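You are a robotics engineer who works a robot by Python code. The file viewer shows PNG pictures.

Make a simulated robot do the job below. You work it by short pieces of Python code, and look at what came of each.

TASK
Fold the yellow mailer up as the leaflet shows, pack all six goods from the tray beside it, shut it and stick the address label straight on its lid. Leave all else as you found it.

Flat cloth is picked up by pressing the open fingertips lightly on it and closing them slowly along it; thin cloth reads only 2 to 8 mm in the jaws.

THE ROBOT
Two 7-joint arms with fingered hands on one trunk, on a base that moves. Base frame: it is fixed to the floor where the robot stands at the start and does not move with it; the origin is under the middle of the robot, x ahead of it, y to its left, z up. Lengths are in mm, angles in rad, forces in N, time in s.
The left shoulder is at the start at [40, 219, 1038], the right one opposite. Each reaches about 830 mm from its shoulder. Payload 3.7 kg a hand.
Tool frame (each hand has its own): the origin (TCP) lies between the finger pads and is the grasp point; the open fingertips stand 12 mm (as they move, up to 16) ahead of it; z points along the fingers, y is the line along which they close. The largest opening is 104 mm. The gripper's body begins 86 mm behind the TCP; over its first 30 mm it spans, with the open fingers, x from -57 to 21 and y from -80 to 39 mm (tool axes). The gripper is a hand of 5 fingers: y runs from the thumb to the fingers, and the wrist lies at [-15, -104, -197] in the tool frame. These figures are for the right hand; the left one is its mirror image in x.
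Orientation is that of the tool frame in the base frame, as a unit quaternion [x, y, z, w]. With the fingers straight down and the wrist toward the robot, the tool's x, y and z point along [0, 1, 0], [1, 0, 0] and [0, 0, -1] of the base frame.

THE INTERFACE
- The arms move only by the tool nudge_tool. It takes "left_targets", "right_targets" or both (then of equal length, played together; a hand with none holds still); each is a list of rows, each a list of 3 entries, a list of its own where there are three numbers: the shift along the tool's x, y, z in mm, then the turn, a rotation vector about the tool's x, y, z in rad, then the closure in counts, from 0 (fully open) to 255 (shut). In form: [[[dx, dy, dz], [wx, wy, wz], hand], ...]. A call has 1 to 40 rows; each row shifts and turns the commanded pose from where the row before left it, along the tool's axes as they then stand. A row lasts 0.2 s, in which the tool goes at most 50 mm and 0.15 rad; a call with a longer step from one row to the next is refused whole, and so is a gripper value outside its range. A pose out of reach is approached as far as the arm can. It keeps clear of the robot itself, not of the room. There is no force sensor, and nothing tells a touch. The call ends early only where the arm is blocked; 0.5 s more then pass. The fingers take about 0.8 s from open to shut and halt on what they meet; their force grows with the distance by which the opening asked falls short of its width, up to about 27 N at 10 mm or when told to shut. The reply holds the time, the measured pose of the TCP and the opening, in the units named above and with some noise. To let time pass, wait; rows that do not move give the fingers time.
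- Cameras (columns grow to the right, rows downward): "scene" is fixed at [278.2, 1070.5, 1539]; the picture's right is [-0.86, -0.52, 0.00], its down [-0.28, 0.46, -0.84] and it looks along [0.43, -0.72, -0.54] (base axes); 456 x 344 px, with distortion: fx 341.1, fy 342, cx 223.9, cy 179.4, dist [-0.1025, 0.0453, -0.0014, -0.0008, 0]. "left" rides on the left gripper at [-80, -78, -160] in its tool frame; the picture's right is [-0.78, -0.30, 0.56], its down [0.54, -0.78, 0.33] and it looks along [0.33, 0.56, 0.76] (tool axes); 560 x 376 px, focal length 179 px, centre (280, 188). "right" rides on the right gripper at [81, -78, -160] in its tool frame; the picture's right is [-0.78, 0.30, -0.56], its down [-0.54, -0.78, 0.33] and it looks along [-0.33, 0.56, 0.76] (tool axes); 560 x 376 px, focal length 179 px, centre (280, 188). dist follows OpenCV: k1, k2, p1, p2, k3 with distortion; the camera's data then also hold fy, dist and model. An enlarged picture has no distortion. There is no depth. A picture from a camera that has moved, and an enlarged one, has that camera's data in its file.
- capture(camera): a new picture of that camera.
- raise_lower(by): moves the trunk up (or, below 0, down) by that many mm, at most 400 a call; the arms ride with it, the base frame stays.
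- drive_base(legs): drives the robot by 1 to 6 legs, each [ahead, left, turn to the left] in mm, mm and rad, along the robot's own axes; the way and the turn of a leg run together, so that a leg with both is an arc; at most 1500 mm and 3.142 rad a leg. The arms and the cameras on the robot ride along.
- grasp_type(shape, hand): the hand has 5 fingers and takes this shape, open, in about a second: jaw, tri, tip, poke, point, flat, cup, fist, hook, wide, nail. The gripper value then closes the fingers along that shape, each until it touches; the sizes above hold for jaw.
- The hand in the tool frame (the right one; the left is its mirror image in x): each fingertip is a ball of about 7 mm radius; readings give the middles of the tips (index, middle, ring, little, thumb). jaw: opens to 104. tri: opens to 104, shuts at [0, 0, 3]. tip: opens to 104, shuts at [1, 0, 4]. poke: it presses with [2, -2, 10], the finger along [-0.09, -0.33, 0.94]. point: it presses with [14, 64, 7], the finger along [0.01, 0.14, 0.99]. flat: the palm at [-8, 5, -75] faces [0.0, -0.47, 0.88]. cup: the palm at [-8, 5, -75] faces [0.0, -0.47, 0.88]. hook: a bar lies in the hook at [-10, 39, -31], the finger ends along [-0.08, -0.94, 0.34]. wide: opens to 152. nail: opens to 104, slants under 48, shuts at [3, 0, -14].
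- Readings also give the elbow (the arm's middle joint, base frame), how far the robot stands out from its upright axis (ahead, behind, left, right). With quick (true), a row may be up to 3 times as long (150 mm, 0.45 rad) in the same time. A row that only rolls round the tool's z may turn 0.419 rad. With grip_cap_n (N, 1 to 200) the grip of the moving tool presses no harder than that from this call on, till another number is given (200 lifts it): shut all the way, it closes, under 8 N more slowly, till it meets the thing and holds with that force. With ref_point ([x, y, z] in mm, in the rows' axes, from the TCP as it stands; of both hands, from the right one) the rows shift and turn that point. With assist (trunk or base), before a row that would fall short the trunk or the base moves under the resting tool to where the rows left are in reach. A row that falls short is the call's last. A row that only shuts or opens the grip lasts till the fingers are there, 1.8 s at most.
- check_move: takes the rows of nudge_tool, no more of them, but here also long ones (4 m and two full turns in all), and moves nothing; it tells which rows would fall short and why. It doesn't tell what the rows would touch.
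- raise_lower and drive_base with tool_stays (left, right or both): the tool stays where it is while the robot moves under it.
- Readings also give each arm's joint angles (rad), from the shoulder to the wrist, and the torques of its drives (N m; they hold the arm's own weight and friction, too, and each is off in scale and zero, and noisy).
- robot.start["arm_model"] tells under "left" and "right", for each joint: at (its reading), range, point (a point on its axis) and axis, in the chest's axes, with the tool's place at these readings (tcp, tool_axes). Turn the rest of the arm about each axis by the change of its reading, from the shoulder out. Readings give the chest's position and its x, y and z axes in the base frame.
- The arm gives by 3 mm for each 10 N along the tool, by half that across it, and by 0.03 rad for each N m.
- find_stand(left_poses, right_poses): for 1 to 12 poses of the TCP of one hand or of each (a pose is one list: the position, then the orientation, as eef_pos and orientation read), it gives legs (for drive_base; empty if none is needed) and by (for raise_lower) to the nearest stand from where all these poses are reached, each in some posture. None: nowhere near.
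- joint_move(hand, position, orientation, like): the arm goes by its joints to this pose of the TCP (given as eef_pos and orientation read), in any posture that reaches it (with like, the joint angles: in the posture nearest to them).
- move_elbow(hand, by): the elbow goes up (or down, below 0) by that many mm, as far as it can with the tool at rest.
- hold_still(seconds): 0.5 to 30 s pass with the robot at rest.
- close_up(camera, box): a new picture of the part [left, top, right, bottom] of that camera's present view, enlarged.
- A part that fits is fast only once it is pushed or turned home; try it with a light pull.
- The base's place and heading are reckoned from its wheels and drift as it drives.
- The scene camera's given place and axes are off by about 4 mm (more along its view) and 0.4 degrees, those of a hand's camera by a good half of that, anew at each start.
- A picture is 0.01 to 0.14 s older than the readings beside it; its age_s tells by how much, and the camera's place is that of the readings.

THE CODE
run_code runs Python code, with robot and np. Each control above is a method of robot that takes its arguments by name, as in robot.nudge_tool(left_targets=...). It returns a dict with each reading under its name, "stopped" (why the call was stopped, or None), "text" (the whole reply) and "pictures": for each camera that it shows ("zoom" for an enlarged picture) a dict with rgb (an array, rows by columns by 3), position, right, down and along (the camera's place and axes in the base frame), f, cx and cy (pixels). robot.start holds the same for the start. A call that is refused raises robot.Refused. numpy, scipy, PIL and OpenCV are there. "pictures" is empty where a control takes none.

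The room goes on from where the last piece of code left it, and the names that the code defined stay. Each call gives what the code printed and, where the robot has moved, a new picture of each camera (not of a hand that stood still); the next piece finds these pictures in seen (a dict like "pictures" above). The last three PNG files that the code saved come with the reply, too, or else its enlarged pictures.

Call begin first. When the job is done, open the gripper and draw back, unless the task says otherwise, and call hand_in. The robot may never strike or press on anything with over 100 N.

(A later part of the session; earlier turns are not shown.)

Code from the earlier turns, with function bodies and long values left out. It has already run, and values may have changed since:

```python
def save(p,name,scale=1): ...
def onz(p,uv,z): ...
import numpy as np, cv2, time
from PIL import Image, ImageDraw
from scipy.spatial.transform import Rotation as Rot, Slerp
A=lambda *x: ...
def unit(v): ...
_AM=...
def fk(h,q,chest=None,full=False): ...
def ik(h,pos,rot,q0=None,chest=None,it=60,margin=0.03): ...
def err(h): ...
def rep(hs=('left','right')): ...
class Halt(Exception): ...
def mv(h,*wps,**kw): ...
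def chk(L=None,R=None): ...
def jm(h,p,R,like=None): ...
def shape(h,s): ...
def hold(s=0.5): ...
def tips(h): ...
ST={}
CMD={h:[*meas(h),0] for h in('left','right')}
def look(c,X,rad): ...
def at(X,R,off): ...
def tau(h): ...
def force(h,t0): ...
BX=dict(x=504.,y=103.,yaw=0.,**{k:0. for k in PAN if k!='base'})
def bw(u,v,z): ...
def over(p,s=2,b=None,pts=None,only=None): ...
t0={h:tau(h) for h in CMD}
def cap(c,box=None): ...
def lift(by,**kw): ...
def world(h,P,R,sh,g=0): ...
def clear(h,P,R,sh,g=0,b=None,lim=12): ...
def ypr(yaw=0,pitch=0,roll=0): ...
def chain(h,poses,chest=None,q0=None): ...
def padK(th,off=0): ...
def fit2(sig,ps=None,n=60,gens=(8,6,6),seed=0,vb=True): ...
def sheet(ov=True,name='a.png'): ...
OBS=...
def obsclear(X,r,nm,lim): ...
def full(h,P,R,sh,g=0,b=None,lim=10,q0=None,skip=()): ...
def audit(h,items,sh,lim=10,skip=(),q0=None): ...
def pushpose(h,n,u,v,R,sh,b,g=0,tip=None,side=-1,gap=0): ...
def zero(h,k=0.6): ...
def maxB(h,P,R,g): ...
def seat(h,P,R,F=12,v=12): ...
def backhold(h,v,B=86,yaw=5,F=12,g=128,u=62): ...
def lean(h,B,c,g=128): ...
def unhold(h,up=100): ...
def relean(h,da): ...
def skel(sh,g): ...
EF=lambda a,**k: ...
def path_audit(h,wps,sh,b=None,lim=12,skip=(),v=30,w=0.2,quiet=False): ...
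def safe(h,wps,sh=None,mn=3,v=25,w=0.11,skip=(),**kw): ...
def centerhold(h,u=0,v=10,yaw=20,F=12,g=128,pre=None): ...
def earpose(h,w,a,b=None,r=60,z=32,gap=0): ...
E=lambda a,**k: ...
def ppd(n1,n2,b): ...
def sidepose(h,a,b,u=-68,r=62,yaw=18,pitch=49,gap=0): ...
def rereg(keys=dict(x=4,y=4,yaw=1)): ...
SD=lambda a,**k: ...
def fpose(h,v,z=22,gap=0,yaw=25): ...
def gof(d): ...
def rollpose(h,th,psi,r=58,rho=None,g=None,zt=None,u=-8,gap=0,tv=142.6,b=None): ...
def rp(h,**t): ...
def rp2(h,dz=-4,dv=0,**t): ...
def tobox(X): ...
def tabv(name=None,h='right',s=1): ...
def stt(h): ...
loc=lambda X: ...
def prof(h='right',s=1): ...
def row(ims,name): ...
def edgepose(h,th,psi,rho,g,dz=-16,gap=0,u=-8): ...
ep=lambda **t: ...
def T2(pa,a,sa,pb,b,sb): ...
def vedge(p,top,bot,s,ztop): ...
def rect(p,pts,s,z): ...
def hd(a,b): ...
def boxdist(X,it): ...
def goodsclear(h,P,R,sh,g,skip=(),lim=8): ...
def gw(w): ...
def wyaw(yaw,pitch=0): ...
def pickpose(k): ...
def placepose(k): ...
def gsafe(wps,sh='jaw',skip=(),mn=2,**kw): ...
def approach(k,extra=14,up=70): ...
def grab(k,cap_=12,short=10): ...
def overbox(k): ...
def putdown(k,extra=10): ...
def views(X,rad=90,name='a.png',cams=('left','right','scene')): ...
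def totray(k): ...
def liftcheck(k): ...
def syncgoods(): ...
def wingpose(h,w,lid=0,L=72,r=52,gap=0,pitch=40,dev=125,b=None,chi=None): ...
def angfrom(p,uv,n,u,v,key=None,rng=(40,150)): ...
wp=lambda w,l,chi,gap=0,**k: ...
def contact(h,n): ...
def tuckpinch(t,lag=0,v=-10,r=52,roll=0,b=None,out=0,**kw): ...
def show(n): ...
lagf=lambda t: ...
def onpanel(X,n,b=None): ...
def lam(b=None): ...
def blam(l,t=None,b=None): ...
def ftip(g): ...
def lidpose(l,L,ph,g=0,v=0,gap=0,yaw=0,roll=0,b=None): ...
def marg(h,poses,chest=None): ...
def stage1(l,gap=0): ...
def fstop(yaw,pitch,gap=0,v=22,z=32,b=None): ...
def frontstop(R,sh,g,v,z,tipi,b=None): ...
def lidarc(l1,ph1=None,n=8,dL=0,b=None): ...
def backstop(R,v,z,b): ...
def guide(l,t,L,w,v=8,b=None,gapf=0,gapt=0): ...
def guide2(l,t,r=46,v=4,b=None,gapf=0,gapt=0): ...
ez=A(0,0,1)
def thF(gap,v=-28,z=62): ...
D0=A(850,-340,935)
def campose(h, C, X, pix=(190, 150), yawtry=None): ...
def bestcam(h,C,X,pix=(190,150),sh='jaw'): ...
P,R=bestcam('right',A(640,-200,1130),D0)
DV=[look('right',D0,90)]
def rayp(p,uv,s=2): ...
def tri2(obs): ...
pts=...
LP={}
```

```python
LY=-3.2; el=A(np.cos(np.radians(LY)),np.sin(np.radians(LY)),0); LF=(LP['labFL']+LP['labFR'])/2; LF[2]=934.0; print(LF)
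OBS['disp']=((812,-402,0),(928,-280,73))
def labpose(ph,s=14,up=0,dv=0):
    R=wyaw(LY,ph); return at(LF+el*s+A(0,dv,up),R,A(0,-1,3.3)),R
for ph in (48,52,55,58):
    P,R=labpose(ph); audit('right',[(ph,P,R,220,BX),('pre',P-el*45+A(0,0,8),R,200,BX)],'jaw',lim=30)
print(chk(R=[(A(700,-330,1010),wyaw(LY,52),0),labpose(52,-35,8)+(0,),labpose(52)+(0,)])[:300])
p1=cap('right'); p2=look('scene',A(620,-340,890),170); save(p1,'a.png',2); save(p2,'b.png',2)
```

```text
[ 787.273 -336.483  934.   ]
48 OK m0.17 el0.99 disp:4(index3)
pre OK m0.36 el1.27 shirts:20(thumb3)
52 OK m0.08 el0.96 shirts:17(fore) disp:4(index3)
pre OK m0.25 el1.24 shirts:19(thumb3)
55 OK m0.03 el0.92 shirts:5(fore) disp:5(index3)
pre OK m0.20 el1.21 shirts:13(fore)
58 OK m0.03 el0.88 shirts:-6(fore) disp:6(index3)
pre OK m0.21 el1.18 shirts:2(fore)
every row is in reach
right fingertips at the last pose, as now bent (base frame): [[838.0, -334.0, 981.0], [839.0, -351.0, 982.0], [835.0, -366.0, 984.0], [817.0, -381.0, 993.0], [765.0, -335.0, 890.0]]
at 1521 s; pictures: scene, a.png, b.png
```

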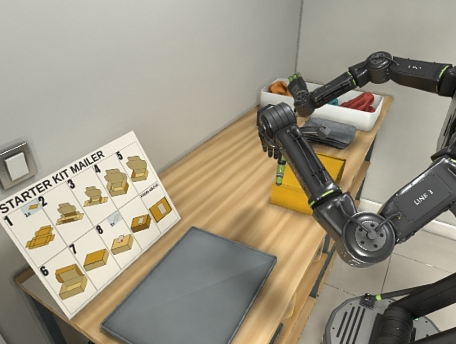

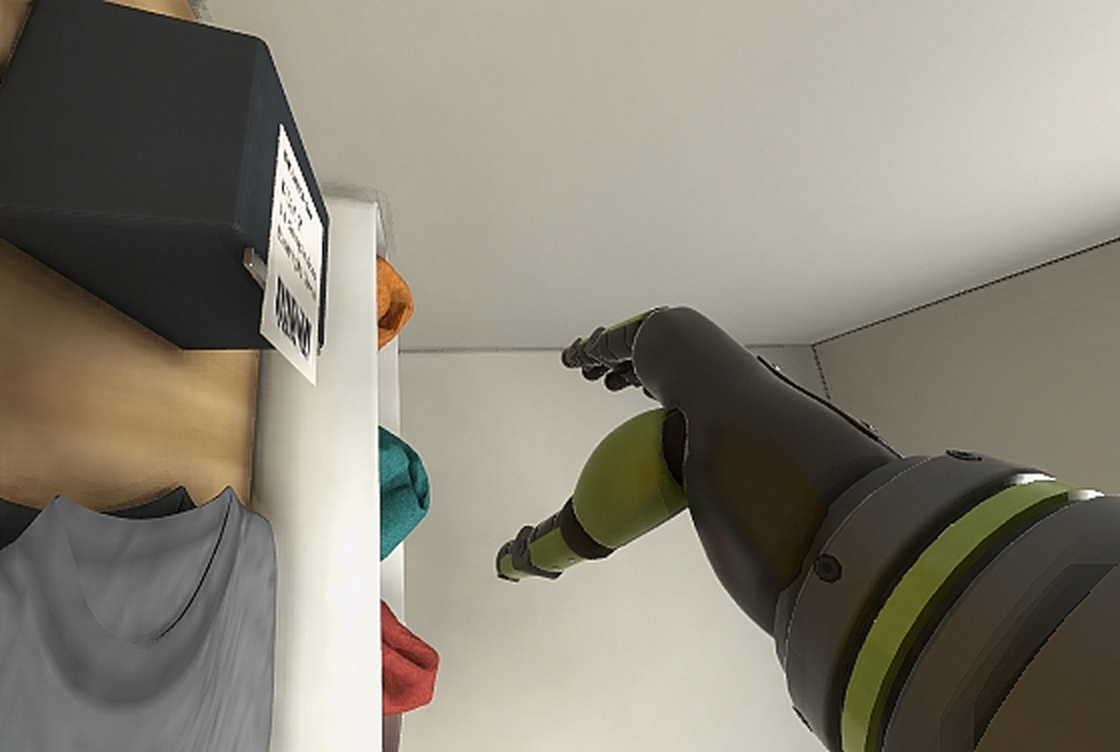

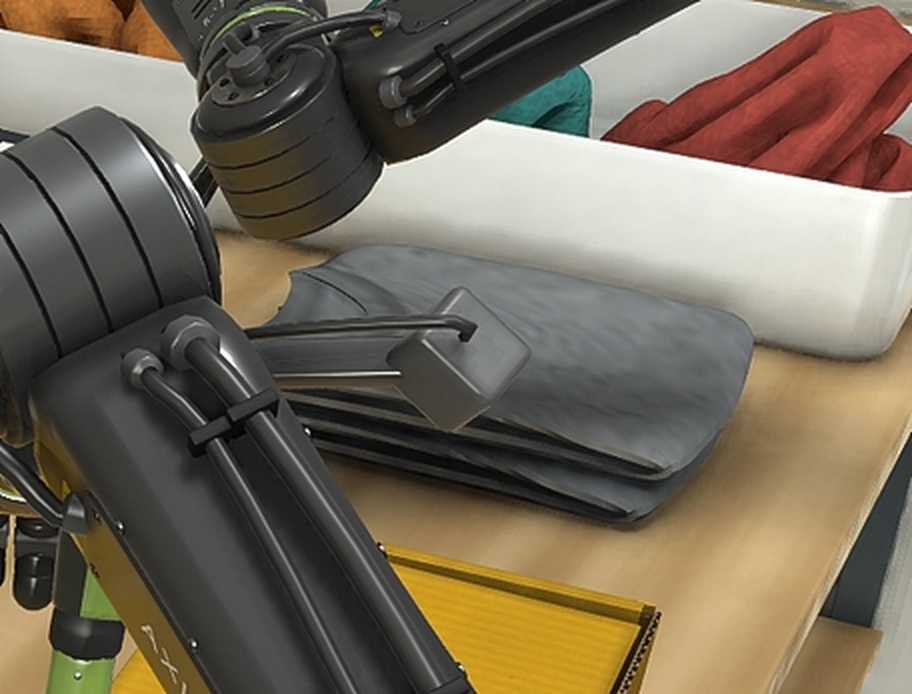

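```python
print(A(DV[1]['along']).round(3),A(p1['along']).round(3))
p0=dict(DV[0],f=179,cx=280,cy=188)
print(tri2([(p1,(231,487)),(p2,(288,270))]), tri2([(p1,(231,487)),(p0,(336,476))]), tri2([(p1,(61,496)),(p0,(156,406))]))
for dz in (0,-60,-100,-140):
    for dy in (0,-60):
        ps=[labpose(52,-35,8),labpose(52)]
        print(dz,dy,[(round(e,3),round(float(m),2),q.round(2).tolist()) for q,e,m in chain('right',[(P-A(0,dy,dz),R) for P,R in ps])][-1])
```

```text
[ 0.236 -0.906  0.351] [ 0.236 -0.906  0.351]
(array([ 733.21 , -412.432,  882.987]), [0.7, 0.7]) (array([ 732.478, -399.885,  887.172]), [0.1, 0.1]) (array([ 729.961, -285.02 ,  892.006]), [1.0, 1.0])
0 0 (0.0, 0.05, [1.25, 0.82, -2.02, 0.96, -1.09, -0.68, 2.95])
0 -60 (0.001, 0.29, [1.28, 0.79, -2.04, 1.11, -0.87, -0.76, 2.71])
-60 0 (0.001, 0.24, [1.37, 0.94, -1.97, 1.14, -0.98, -0.59, 2.76])
-60 -60 (0.001, 0.47, [1.4, 0.89, -2.01, 1.28, -0.76, -0.7, 2.53])
-100 0 (0.001, 0.38, [1.44, 1.0, -1.94, 1.23, -0.89, -0.53, 2.62])
-100 -60 (0.0, 0.57, [1.48, 0.94, -1.99, 1.36, -0.66, -0.66, 2.41])
-140 0 (0.001, 0.53, [1.52, 1.04, -1.91, 1.3, -0.76, -0.46, 2.47])
-140 -60 (0.0, 0.6, [1.56, 0.98, -1.97, 1.43, -0.55, -0.61, 2.28])
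at 1521 s; pictures: none, as the robot has not moved
```

```python
safe('left',[(A(480,390,1200),ypr(-60,5),0)],sh='jaw',mn=15,v=35)
safe('right',[(A(720,-320,1150),wyaw(LY,48),0)],sh='jaw',mn=15,v=35)
shape('right','tri'); hold(1.0); lift(-120); zero('right')
G=gw(20)
P,R=labpose(52,-25,4)
safe('right',[(P+A(-10,0,40),R,G),(P,R,G)],sh='jaw',mn=8,v=20); zero('right'); rep(); print(ST['chest position'],ST['right_elbow'],ST['right_fingertips'])
p1=look('right',LF+el*20,70); p2=look('scene',A(700,-340,920),170)
row([over(p1,1.6,only=[],pts=[LP[k] for k in ('labFL','labFR','labBL','labBR')]+list(tips('right')[[0,1,4]])),Image.fromarray(p2['rgb']).resize((797,602),Image.LANCZOS)],'a.png')
```

```text
left path: ikerr 0.000 margin 0.35 {}
right path: ikerr 0.001 margin 0.33 {}
lift None [91.5, 94.2, 1113.5]
right path: ikerr 0.000 margin 0.64 {'shirts': (18, 'thumb3')}
L [ 478.7  388.  1079.5] err [-0.3 -0.3  1.1] [-0.   0.1 -0. ] w 103.7 q [ 1.    1.15 -0.25  1.93  1.86 -1.68 -0.24]
R [ 760.4 -335.   941.7] err [ 0.  -0.   0.4] [ 0.1 -0.2 -0.1] w 21.2 q [ 1.46  1.16 -1.85  1.48 -0.73 -0.53  2.38]
[92.0, 94.8, 1110.2] [275.1, -404.6, 1088.4] [[7.7, 16.4, 2.9], [-8.8, 17.6, 3.5], [-25.0, -7.1, -55.6], [-36.3, -8.4, -62.5], [0.2, -18.2, 2.9]]
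at 1537 s; pictures: scene, right, left, a.png
```

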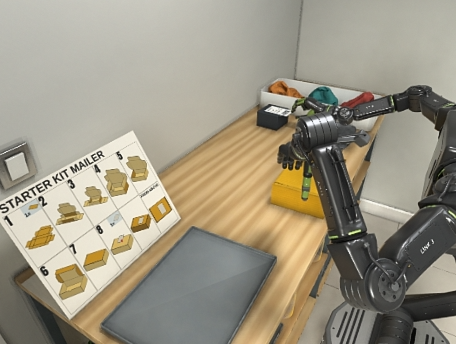

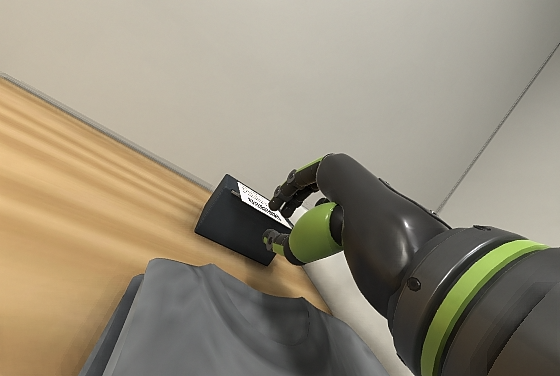

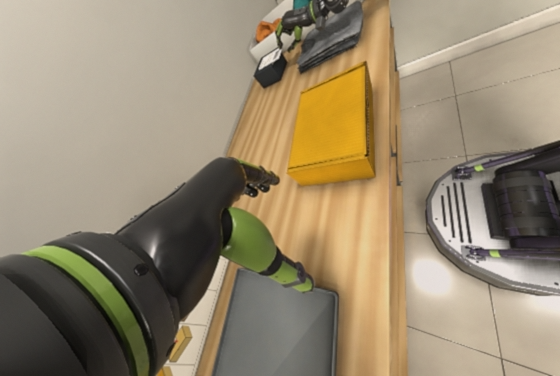

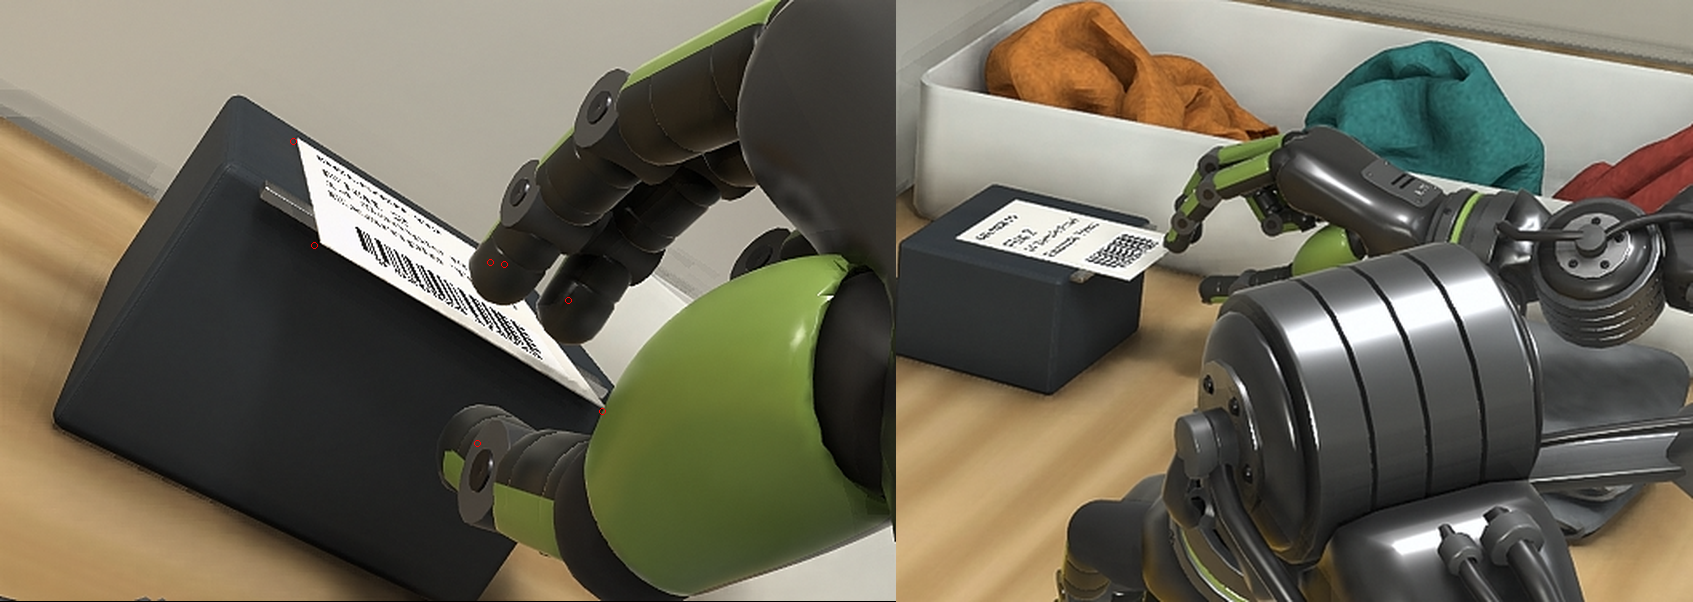

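```python
def RB(yaw,al):
    e=A(np.cos(np.radians(yaw)),np.sin(np.radians(yaw)),0); a=np.radians(al)
    z=e*np.cos(a)-ez*np.sin(a); y=-e*np.sin(a)-ez*np.cos(a); return Rot.from_matrix(np.c_[np.cross(y,z),y,z])
def labposeB(al,s=15,up=0):
    R=RB(LY,al); return at(LF+el*s+A(0,0,up),R,A(0,-1,3.3)),R
q=A(ST['right_joint angles']); q[6]-=np.pi; qB=None
for al in (15,20,25):
    P,R=labposeB(al); qB,e=ik('right',P,R,q,margin=0.2); print(al,qB.round(2),e)
    audit('right',[(al,P,R,215,BX),('pre',*labposeB(al,-10,2),215,BX),('up',*labposeB(al,0,120),215,BX)],'jaw',lim=30,q0=qB)
# laying: far edge on lid
BX.update(B=89.5,lid=92,F=89,tuck=88)
def layB(al,gap=0,s=15):
    R=RB(BX['yaw'],al); far=bw(57.5,-20.4,78+gap); return far-R.apply(A(0,-1,3.3+115-s)),R
for al in (12,16,20,24):
    P,R=layB(al); print(al,tobox(P).round(),clear('right',P,R,'jaw',255,BX,20),clear('right',P,R,'jaw',225,BX,20))
    for d in [(0,0,0),(-60,-50,0),(-60,-50,100),(-80,-60,60)]:
        qq,e=ik('right',P-A(d),R,qB,margin=0.1); m=_AM['right']['rng']; print('   ',d,qq.round(2),round(e,3))
```

```text
15 [ 1.9   0.78 -2.34  1.11  1.81 -0.59 -2.79] 0.0006635246396012666
15 OK m0.21 el1.11 shirts:-2(middle1) disp:7(middle3)
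pre OK m0.15 el1.26 shirts:-8(middle1) disp:30(thumb3)
up OK m0.16 el1.15 
20 [ 1.71  0.83 -1.89  1.05  1.57 -0.87 -2.8 ] 0.019366446182855122
20 OK m0.15 el1.01 shirts:1(middle1) disp:8(thumb3)
pre OK m0.24 el1.18 shirts:-4(middle1) disp:28(thumb3)
up OK m0.12 el1.04 
25 [ 1.7   0.8  -1.85  1.01  1.57 -0.98 -2.8 ] 0.05359019913116837
25 OK m0.06 el0.89 shirts:4(middle1) disp:7(thumb3)
pre OK m0.16 el1.08 shirts:1(middle1) disp:27(thumb3)
up OK m0.05 el0.90 
12 [-44. -20.  98.] {'F': (-9.2, 'middle1'), 'lid': (-8.6, 'middle2'), 'tuck': (-8.9, 'middle1')} {'F': (-8.0, 'ring1'), 'lid': (-8.7, 'ring2'), 'tuck': (-7.9, 'ring2')}
    (0, 0, 0) [ 1.82  0.21 -1.79  2.34  1.01 -1.64 -1.03] 0.0
    (-60, -50, 0) [ 1.82  0.11 -1.8   2.04  1.01 -1.51 -1.19] 0.0
    (-60, -50, 100) [ 1.55  0.09 -1.92  1.97  0.72 -1.51 -1.15] 0.0
    (-80, -60, 60) [ 1.66  0.08 -1.88  1.93  0.85 -1.47 -1.21] 0.0
16 [-42. -20. 106.] {'F': (-4.8, 'middle1'), 'lid': (-4.8, 'middle1'), 'tuck': (-4.8, 'middle1')} {'F': (-6.7, 'middle1'), 'lid': (-7.6, 'middle2'), 'tuck': (-6.0, 'middle1')}
    (0, 0, 0) [ 1.87  0.23 -1.76  2.3   1.13 -1.57 -1.09] 0.0
    (-60, -50, 0) [ 1.86  0.13 -1.79  2.    1.13 -1.47 -1.25] 0.0
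    (-60, -50, 100) [ 1.6   0.1  -1.91  1.96  0.85 -1.46 -1.19] 0.0
    (-80, -60, 60) [ 1.71  0.09 -1.86  1.9   0.97 -1.42 -1.26] 0.0
20 [-40. -20. 112.] {'F': (4.2, 'middle1'), 'lid': (4.9, 'middle1'), 'tuck': (4.9, 'middle1')} {'F': (-1.2, 'middle1'), 'lid': (1.0, 'middle1'), 'tuck': (1.0, 'middle1')}
    (0, 0, 0) [ 1.92  0.26 -1.74  2.26  1.24 -1.51 -1.15] 0.0
    (-60, -50, 0) [ 1.89  0.14 -1.77  1.96  1.24 -1.43 -1.32] 0.001
    (-60, -50, 100) [ 1.65  0.11 -1.89  1.93  0.97 -1.41 -1.24] 0.0
    (-80, -60, 60) [ 1.75  0.1  -1.85  1.87  1.09 -1.38 -1.32] 0.001
24 [-37. -20. 119.] {'F': (13.5, 'middle1'), 'lid': (14.5, 'middle1'), 'tuck': (14.6, 'middle1')} {'F': (8.5, 'middle1'), 'lid': (10.6, 'middle1'), 'tuck': (10.6, 'middle1')}
    (0, 0, 0) [ 1.95  0.28 -1.73  2.21  1.35 -1.47 -1.23] 0.0
    (-60, -50, 0) [ 1.92  0.15 -1.75  1.91  1.35 -1.41 -1.4 ] 0.0
    (-60, -50, 100) [ 1.69  0.12 -1.87  1.9   1.09 -1.36 -1.3 ] 0.001
    (-80, -60, 60) [ 1.78  0.1  -1.83  1.82  1.2  -1.35 -1.39] 0.0
at 1537 s; pictures: none, as the robot has not moved
```

```python
P,R,g=CMD['right']
safe('right',[(P+A(-15,0,60),R,g),(A(720,-300,1130),wyaw(LY,55),g)],sh='jaw',mn=8,v=35)
Pu,Ru=A(730,-320,1080),RB(LY,22)
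q0=A(ST['right_joint angles'])
qs,e=ik('right',Pu,Ru,A(1.7,0.83,-1.89,1.2,-1.57,0.87,0.34),margin=0.2); print(q0.round(2),qs.round(2),e)
for s in np.linspace(0,1,6):
    Pq,Rq=fk('right',q0+(qs-q0)*s); X,r,nm=world('right',Pq,Rot.from_matrix(Rq),'jaw',g); print(Pq.round(),(X[:,2]-r).min().round(),X[:,1].min().round())
qq=qs
for ps in (labposeB(22,-10,2),labposeB(22)):
    qq,e=ik('right',*ps,qq,margin=0.2); print(qq.round(2),round(e,3))
if e<0.005:
    jm('right',Pu,Ru,like=qs); zero('right'); rep(['right'])
    print(chk(R=[labposeB(22,-10,60)+(g,),labposeB(22,-10,2)+(g,),labposeB(22)+(g,),labposeB(22,5,60)+(g,)])[:400])
```

```text
right path: ikerr 0.000 margin 0.57 {}
[ 1.98  1.3  -1.92  1.81  0.1  -0.55  1.57] [ 2.05  0.97 -1.87  1.32 -1.54  1.23  0.41] 0.0001380333111228028
[ 718. -301. 1131.] 1109.0 -345.0
[ 734. -251. 1164.] 1097.0 -305.0
[ 739. -215. 1158.] 1072.0 -304.0
[ 740. -212. 1126.] 1082.0 -322.0
[ 740. -249. 1092.] 1062.0 -376.0
[ 730. -320. 1080.] 1043.0 -401.0
[ 1.75  0.89 -1.92  1.14 -1.56  0.91  0.35] 0.0
[ 1.7   0.8  -1.9   0.97 -1.49  0.91  0.25] 0.0
R [ 729.8 -320.1 1080.3] err [-0.1 -0.   0.1] [ 0.  0. -0.] w 20.7 q [ 2.08  0.97 -1.91  1.33 -1.53  1.22  0.42]
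every row is in reach
right fingertips at the last pose, as now bent (base frame): [[785.0, -344.0, 978.0], [786.0, -327.0, 977.0], [741.0, -309.0, 1022.0], [737.0, -298.0, 1025.0], [798.0, -337.0, 1010.0]]
at 1542 s; pictures: scene, right
```

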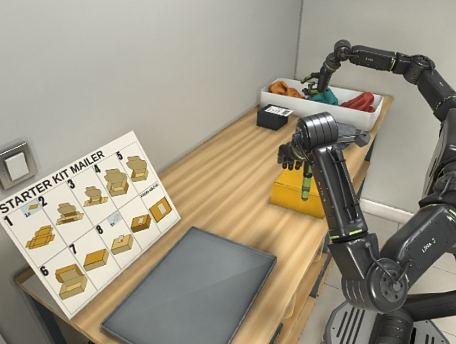

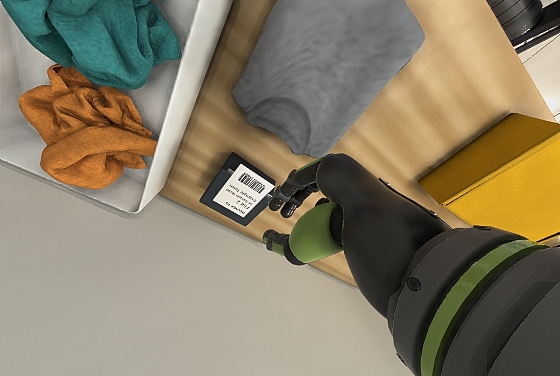

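```python
g=CMD['right'][2]
mv('right',labposeB(22,-10,70)+(g,),v=30); zero('right')
mv('right',labposeB(22,-10,3)+(g,),v=12); zero('right'); rep(['right']); print(ST['right_fingertips'],(tips('right')[[0,1,4]]-LF).round(1))
p1=look('right',LF+el*20,70); p2=look('scene',A(760,-340,920),90); p3=look('left',A(760,-340,920),90)
row([over(p1,1.2,only=[],pts=[LP[k] for k in ('labFL','labFR','labBL','labBR')]+list(tips('right')[[0,1,4]])),Image.fromarray(p2['rgb']).resize((598,451),Image.LANCZOS),Image.fromarray(p3['rgb']).resize((672,451),Image.LANCZOS)],'a.png')
```

```text
R [ 774.8 -333.4  938.2] err [0.4 0.9 0.4] [0.  0.1 0. ] w 20.1 q [ 1.75  0.89 -1.92  1.15 -1.57  0.92  0.36]
[[7.7, 16.4, 2.9], [-8.3, 15.8, 3.7], [-25.0, -7.1, -55.6], [-36.3, -8.4, -62.5], [0.2, -18.2, 2.9]] [[-16.4  -4.4 -12.1]
 [-14.5  11.5 -11.8]
 [ -3.    2.3  20. ]]
at 1545 s; pictures: scene, right, a.png
```

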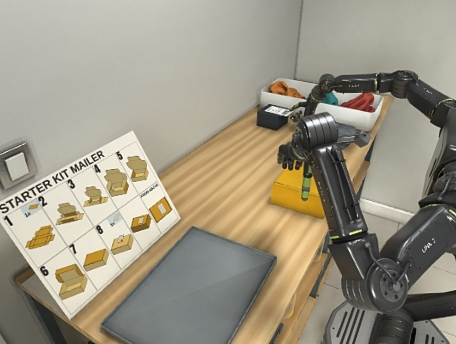

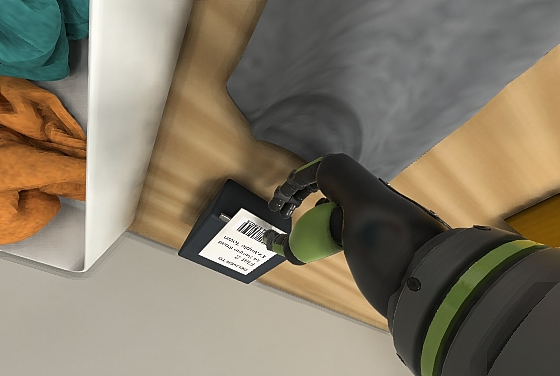

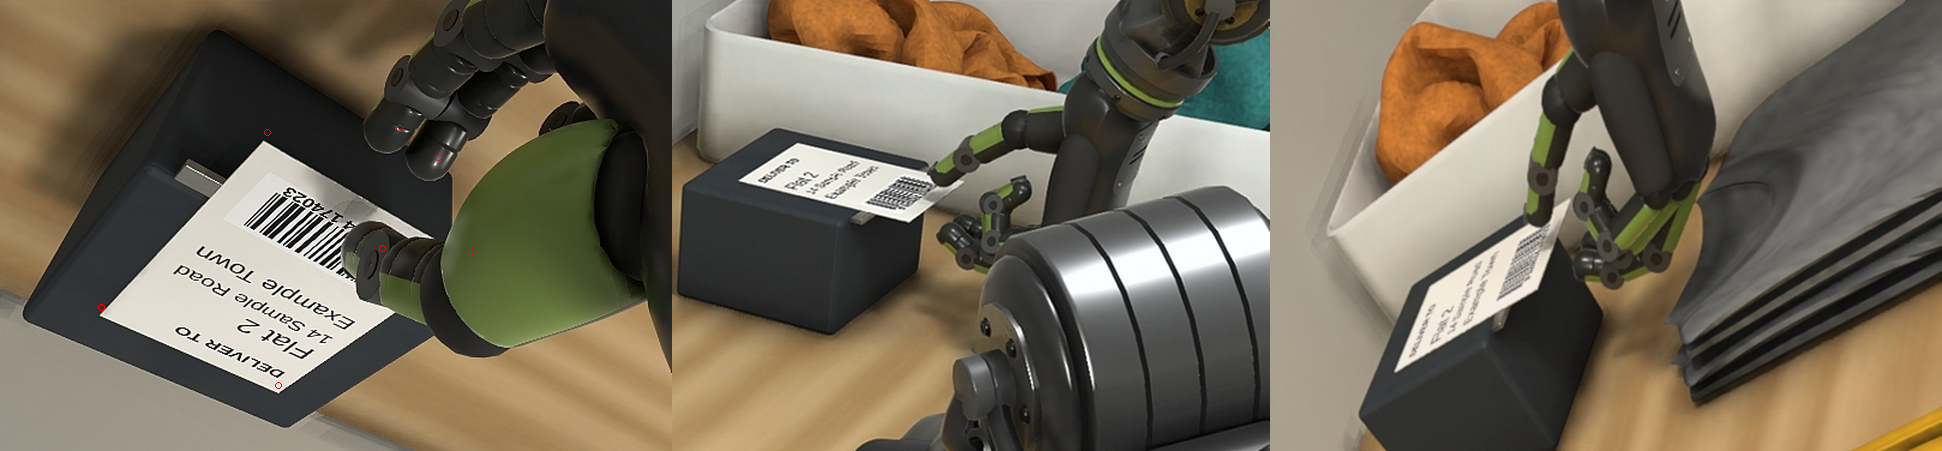

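```python
mv('right',labposeB(22,5,1)+(g,),labposeB(22,16,-0.5)+(g,),v=8); zero('right'); print((tips('right')[[0,1,4]]-LF).round(1))
def lv(name,X=None,r=75):
    X=LF+el*35 if X is None else X
    ims=[]
    for c in ('right','scene','left'):
        p=look(c,X,r); ims.append(Image.fromarray(p['rgb']).resize((int(p['rgb'].shape[1]*450/p['rgb'].shape[0]),450),Image.LANCZOS))
    row(ims,name)
lv('a.png')
P,R,_=CMD['right']; t0['right']=tau('right')
mv('right',(P,R,255),grip_cap_n=12); hold(0.8); print(ST['right_width'],ST['right_fingertips'],err('right')[0].round(1),force('right',t0['right']).round(1))
lv('b.png')
```

```text
[[  9.1  -8.5 -17.8]
 [ 11.7   6.6 -18.7]
 [ 22.5  -1.7  14.3]]
0.6 [[7.9, 3.5, 3.3], [-9.7, 3.6, 2.7], [-24.8, -7.6, -63.9], [-37.8, -7.3, -68.5], [0.2, -8.2, 2.7]] [ 0.1 -0.4  1.3] [-0.4 -0.2  4.2]
at 1549 s; pictures: scene, right, a.png, b.png
```

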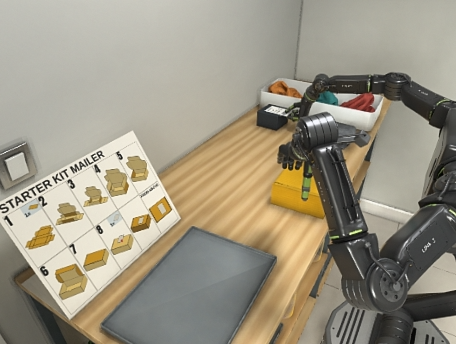

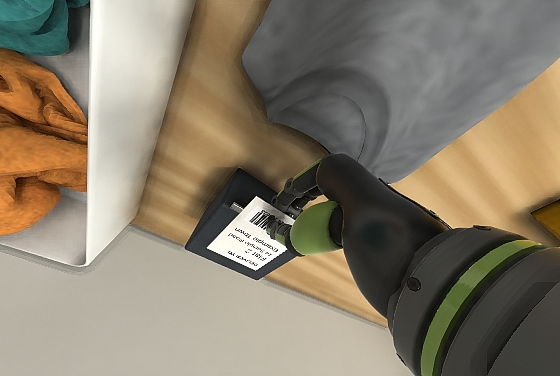

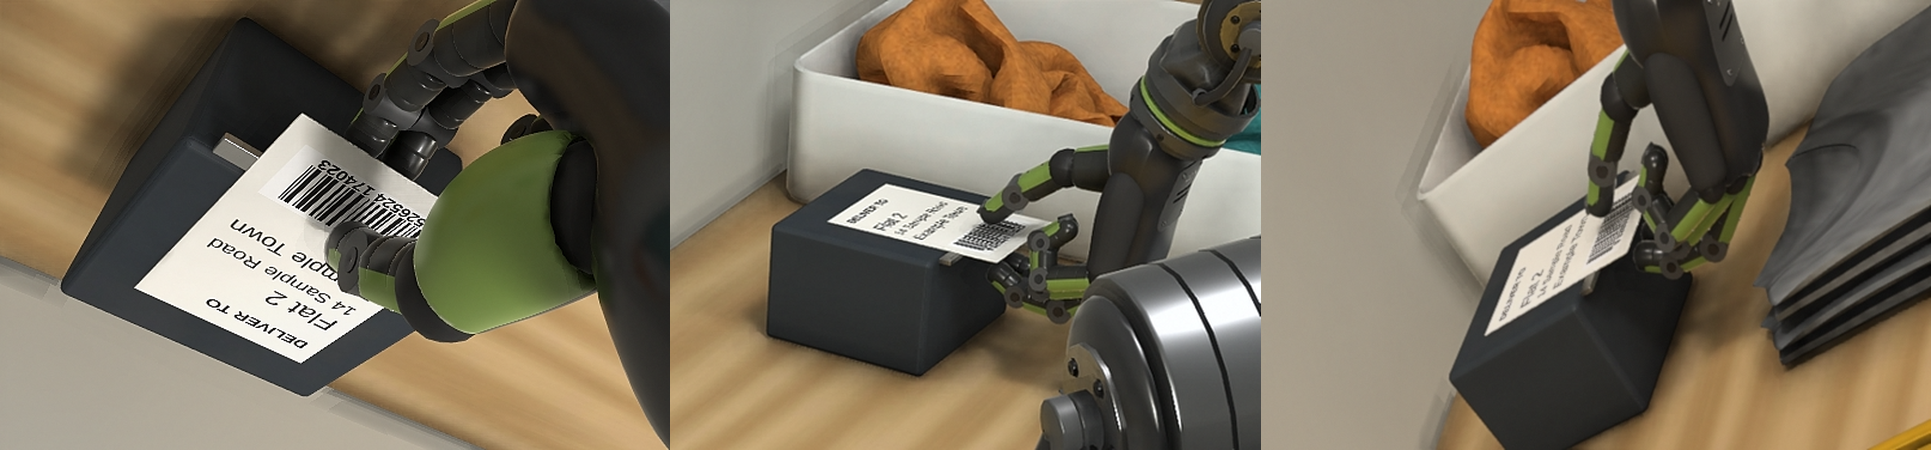

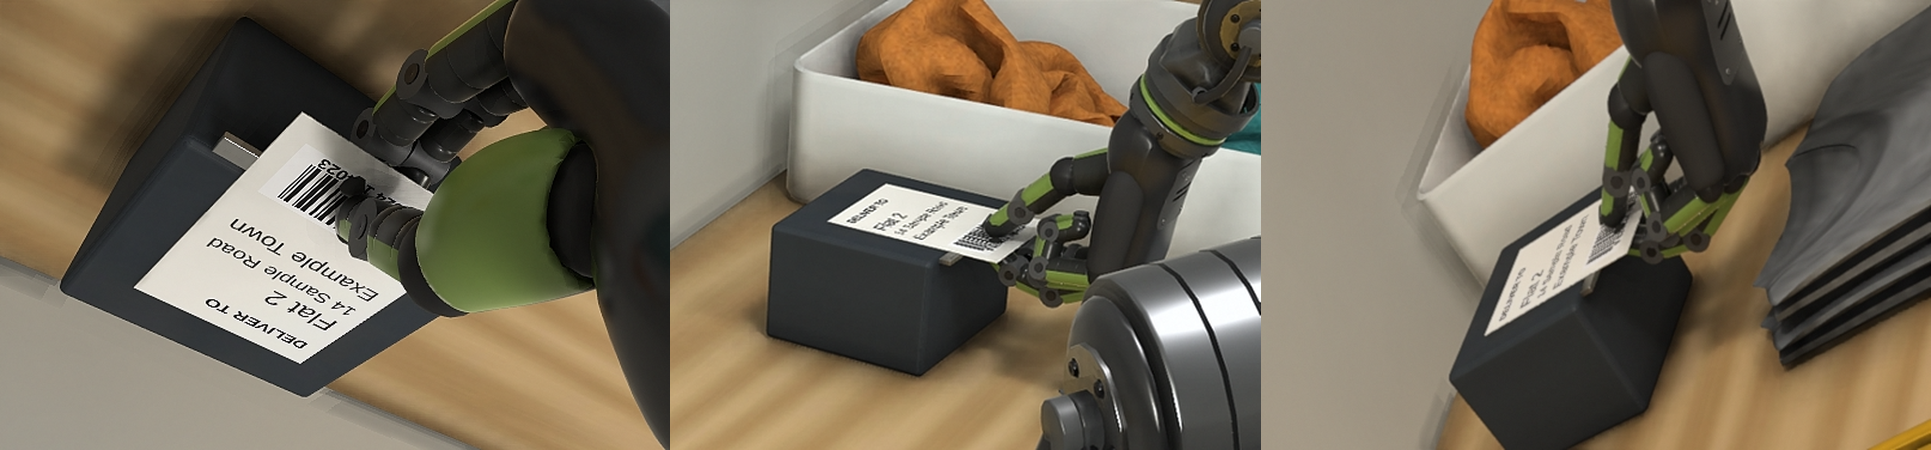

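```python
P,R,_=CMD['right']; Ppin=P.copy()
for d in (4,8,12):
    mv('right',(P+A(0,0,d)-el*d*0.1,R,255),v=3); hold(); print(d,ST['right_width'],A(ST['right_fingertips'])[[0,1,4],1],err('right')[0].round(1),force('right',t0['right']).round(1)[:3])
lv('a.png')
```

```text
4 0.3 [ 3.5  3.6 -7. ] [ 0.3 -1.4  1.9] [-0.6  0.1  0.5]
8 0.2 [ 3.5  3.6 -7. ] [ 2.1  0.2 -0.8] [ 0.8  0.2 -0.5]
12 0.5 [ 3.5  3.6 -7. ] [-0.3 -1.8 -0.9] [-2.2  0.   1.4]
at 1553 s; pictures: scene, right, a.png
```

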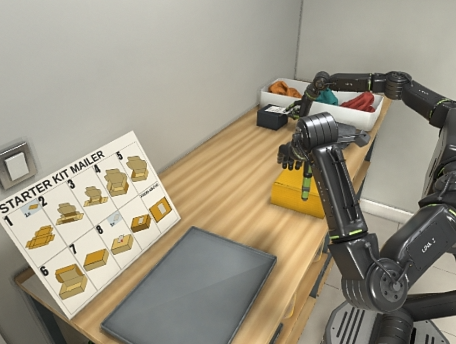

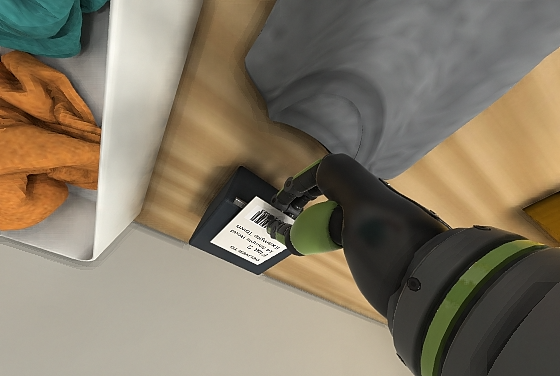

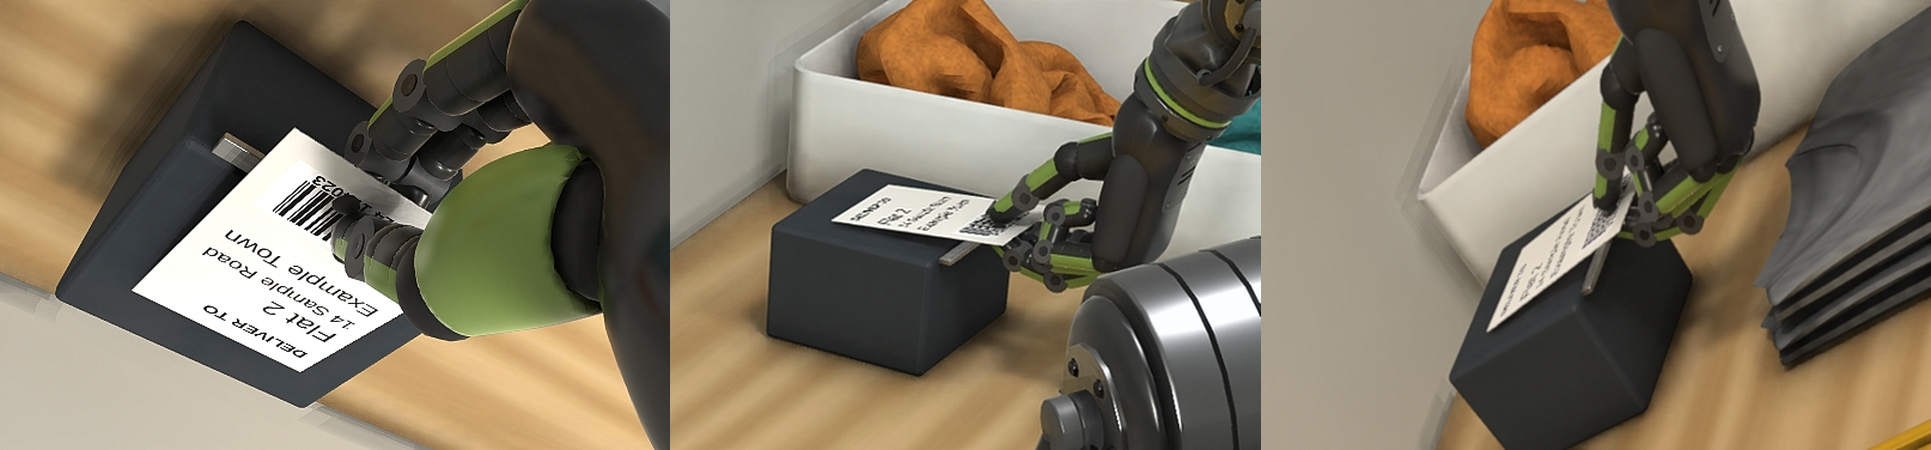

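```python
P=Ppin
mv('right',(P+A(0,0,14)-el*1.5,R,255),v=3,grip_cap_n=20); hold(); print(A(ST['right_fingertips'])[[0,1,4]])
mv('right',(P+A(0,0,28)-el*5,R,255),v=4); hold(); print(A(ST['right_fingertips'])[[0,1,4]]); lv('a.png',LF+el*35+A(0,0,15))
mv('right',(P+A(0,0,50)-el*10,R,255),v=4); hold(); print(A(ST['right_fingertips'])[[0,1,4]]); lv('b.png',LF+el*30+A(0,0,25))
```

```text
[[ 7.3  4.   2.8]
 [-7.5  2.8  2.2]
 [-0.2 -7.3  1.9]]
[[ 6.5  4.1  1.2]
 [-7.5  2.8  2.2]
 [-0.2 -7.3  1.9]]
[[ 9.5  4.4  3.1]
 [-8.   2.3  3.6]
 [-0.2 -7.3  1.9]]
at 1558 s; pictures: scene, right, a.png, b.png
```

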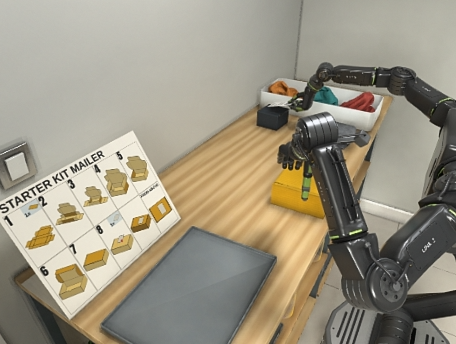

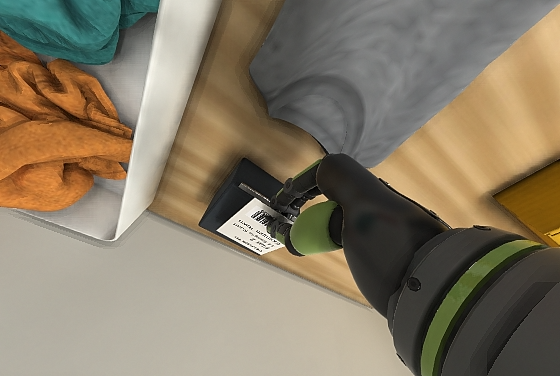

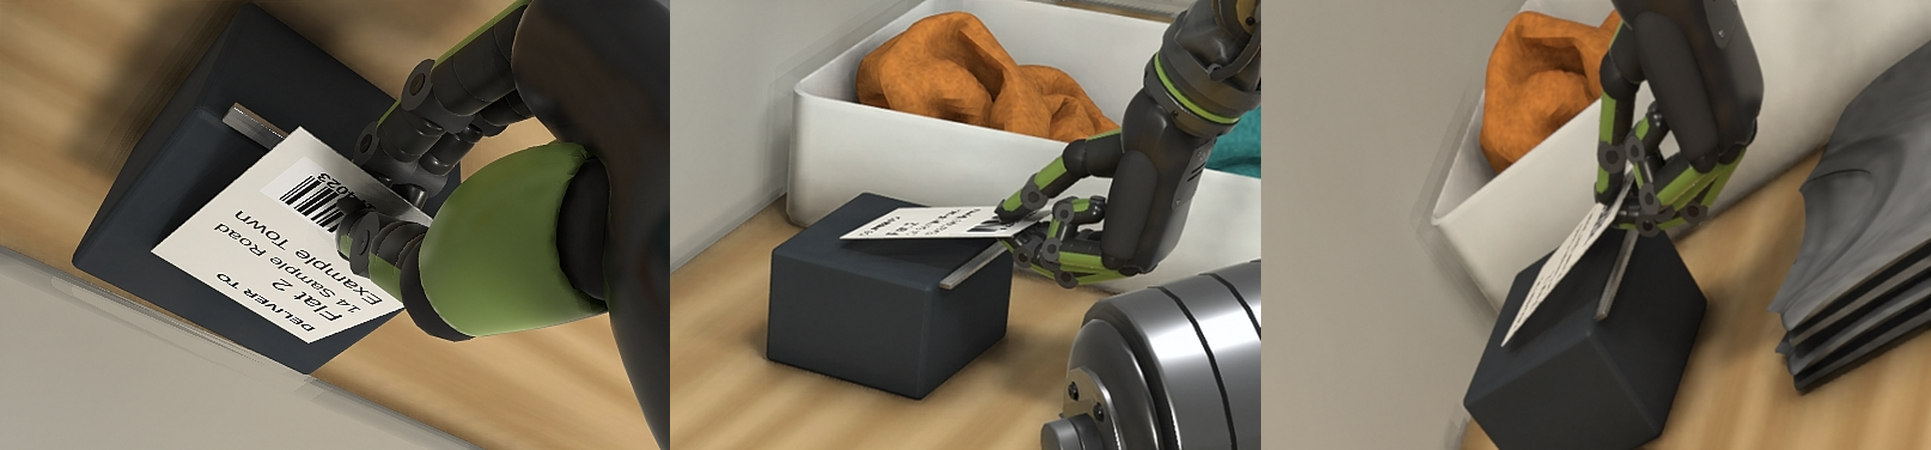

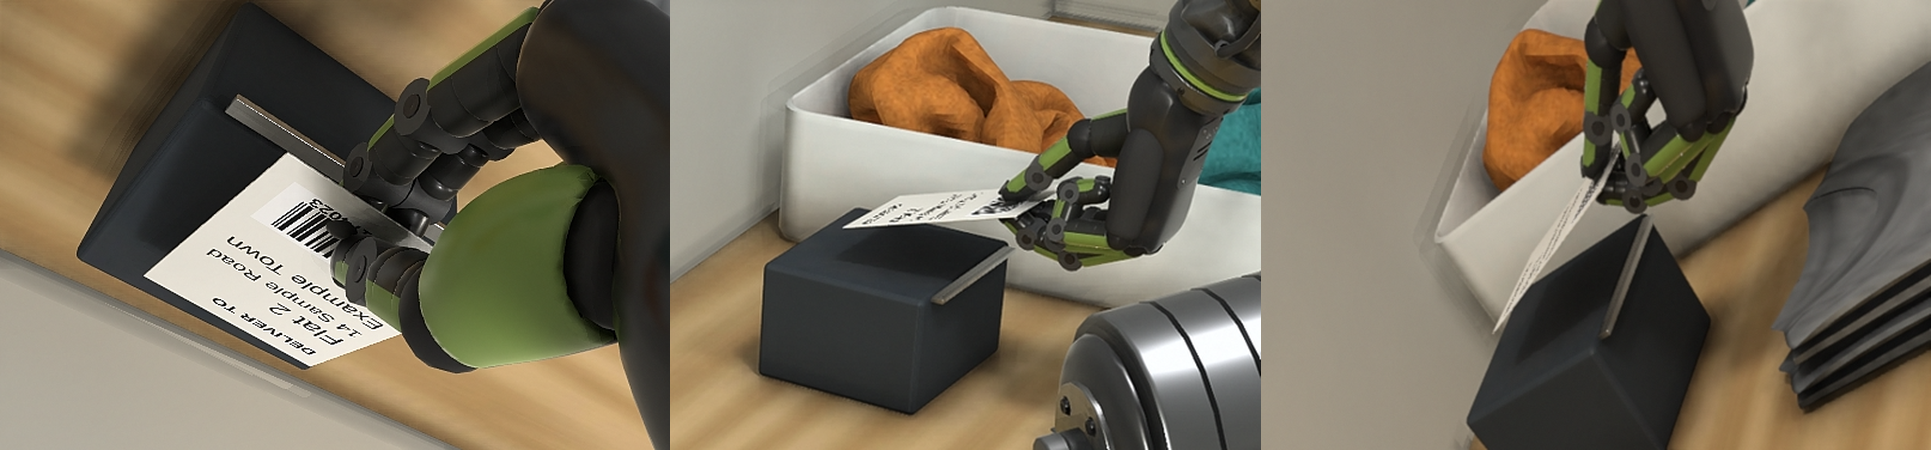

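```python
P,R,_=CMD['right']
mv('right',(P+A(-40,10,90),R,255),v=15)
q=A(ST['right_joint angles'])
Pl,Rl=layB(26)
for dz in (0,-70,-120):
    qq=q; o=[]
    for Pq,Rq in [(A(660,-150,1060),RB(0,24)),(Pl+A(30,-40,50),Rl),(Pl+A(0,0,30),Rl),(Pl,Rl),(Pl+A(-45,0,10),Rl),(Pl+A(-45,0,60),Rl)]:
        qq,e=ik('right',Pq-A(0,0,dz),Rq,qq,margin=0.1); o.append((round(e,3),round(qq[3],2),round(qq[4],2),round(qq[5],2)))
    print(dz,[tuple(map(float,x)) for x in o])
print(chk(R=[(A(660,-150,1060),RB(0,24),255),(Pl+A(30,-40,50),Rl,255),(Pl+A(0,0,30),Rl,255),(Pl,Rl,255),(Pl+A(-45,0,10),Rl,255)])[:400])
```

```text
0 [(0.0, 1.81, -1.62, 1.28), (0.0, 2.15, -1.59, 1.36), (0.0, 2.17, -1.61, 1.35), (0.0, 2.19, -1.7, 1.33), (0.0, 2.3, -1.64, 1.37), (0.0, 2.25, -1.48, 1.41)]
-70 [(0.0, 1.69, -1.5, 1.4), (0.001, 2.04, -1.4, 1.42), (0.0, 2.08, -1.4, 1.39), (0.0, 2.12, -1.48, 1.35), (0.0, 2.22, -1.4, 1.38), (0.0, 2.13, -1.27, 1.45)]
-120 [(0.001, 1.57, -1.43, 1.49), (0.001, 1.93, -1.29, 1.49), (0.0, 1.98, -1.28, 1.45), (0.0, 2.04, -1.34, 1.4), (0.0, 2.13, -1.26, 1.42), (0.0, 2.01, -1.16, 1.51)]
every row is in reach
right fingertips at the last pose, as now bent (base frame): [[453.0, 68.0, 989.0], [452.0, 85.0, 989.0], [394.0, 100.0, 1025.0], [389.0, 111.0, 1028.0], [456.0, 77.0, 998.0]]
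at 1560 s; pictures: scene, right
```

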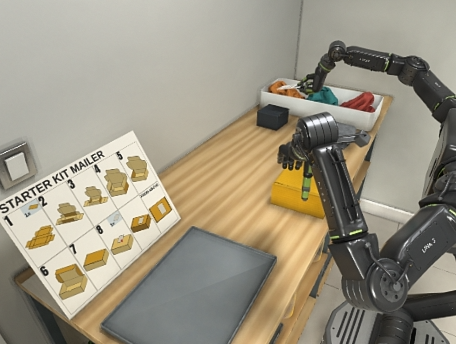

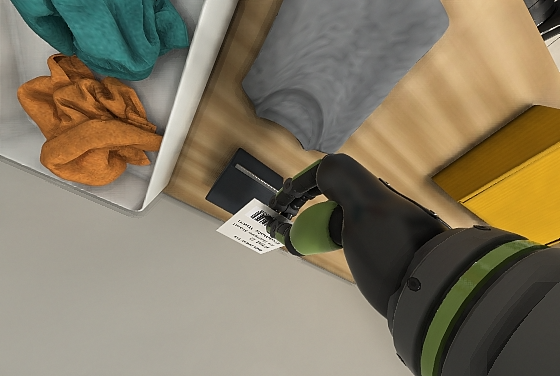

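```python
mv('right',(A(660,-150,1060),RB(0,24),255),(Pl+A(30,-40,55),Rl,255),(Pl+A(0,0,35),Rl,255),v=22,w=0.08); zero('right')
safe('left',[(A(560,400,1000),ypr(-80,25),0)],sh='jaw',mn=15,v=30); zero('left'); rep()
Xl=bw(0,-20,100)
V={c:look(c,Xl,r) for c,r in (('right',150),('left',160),('scene',160))}
for c,n in zip(V,'abc'): save(V[c],n+'.png',2)
```

```text
left path: ikerr 0.000 margin 0.38 {}
L [561.6 400.3 999.4] err [ 0.6  0.1 -0.2] [-0.  -0.2  0. ] w 103.7 q [ 0.77  0.92 -0.18  1.46  1.98 -1.63 -0.97]
R [ 497.7   77.6 1017.1] err [ 1.6 -0.2 -0.5] [-0.  -0.1 -0.1] w 0.0 q [ 2.14  0.3  -1.77  2.17 -1.6   1.36  1.82]
at 1568 s; pictures: scene, right, left, a.png, b.png, c.png
```

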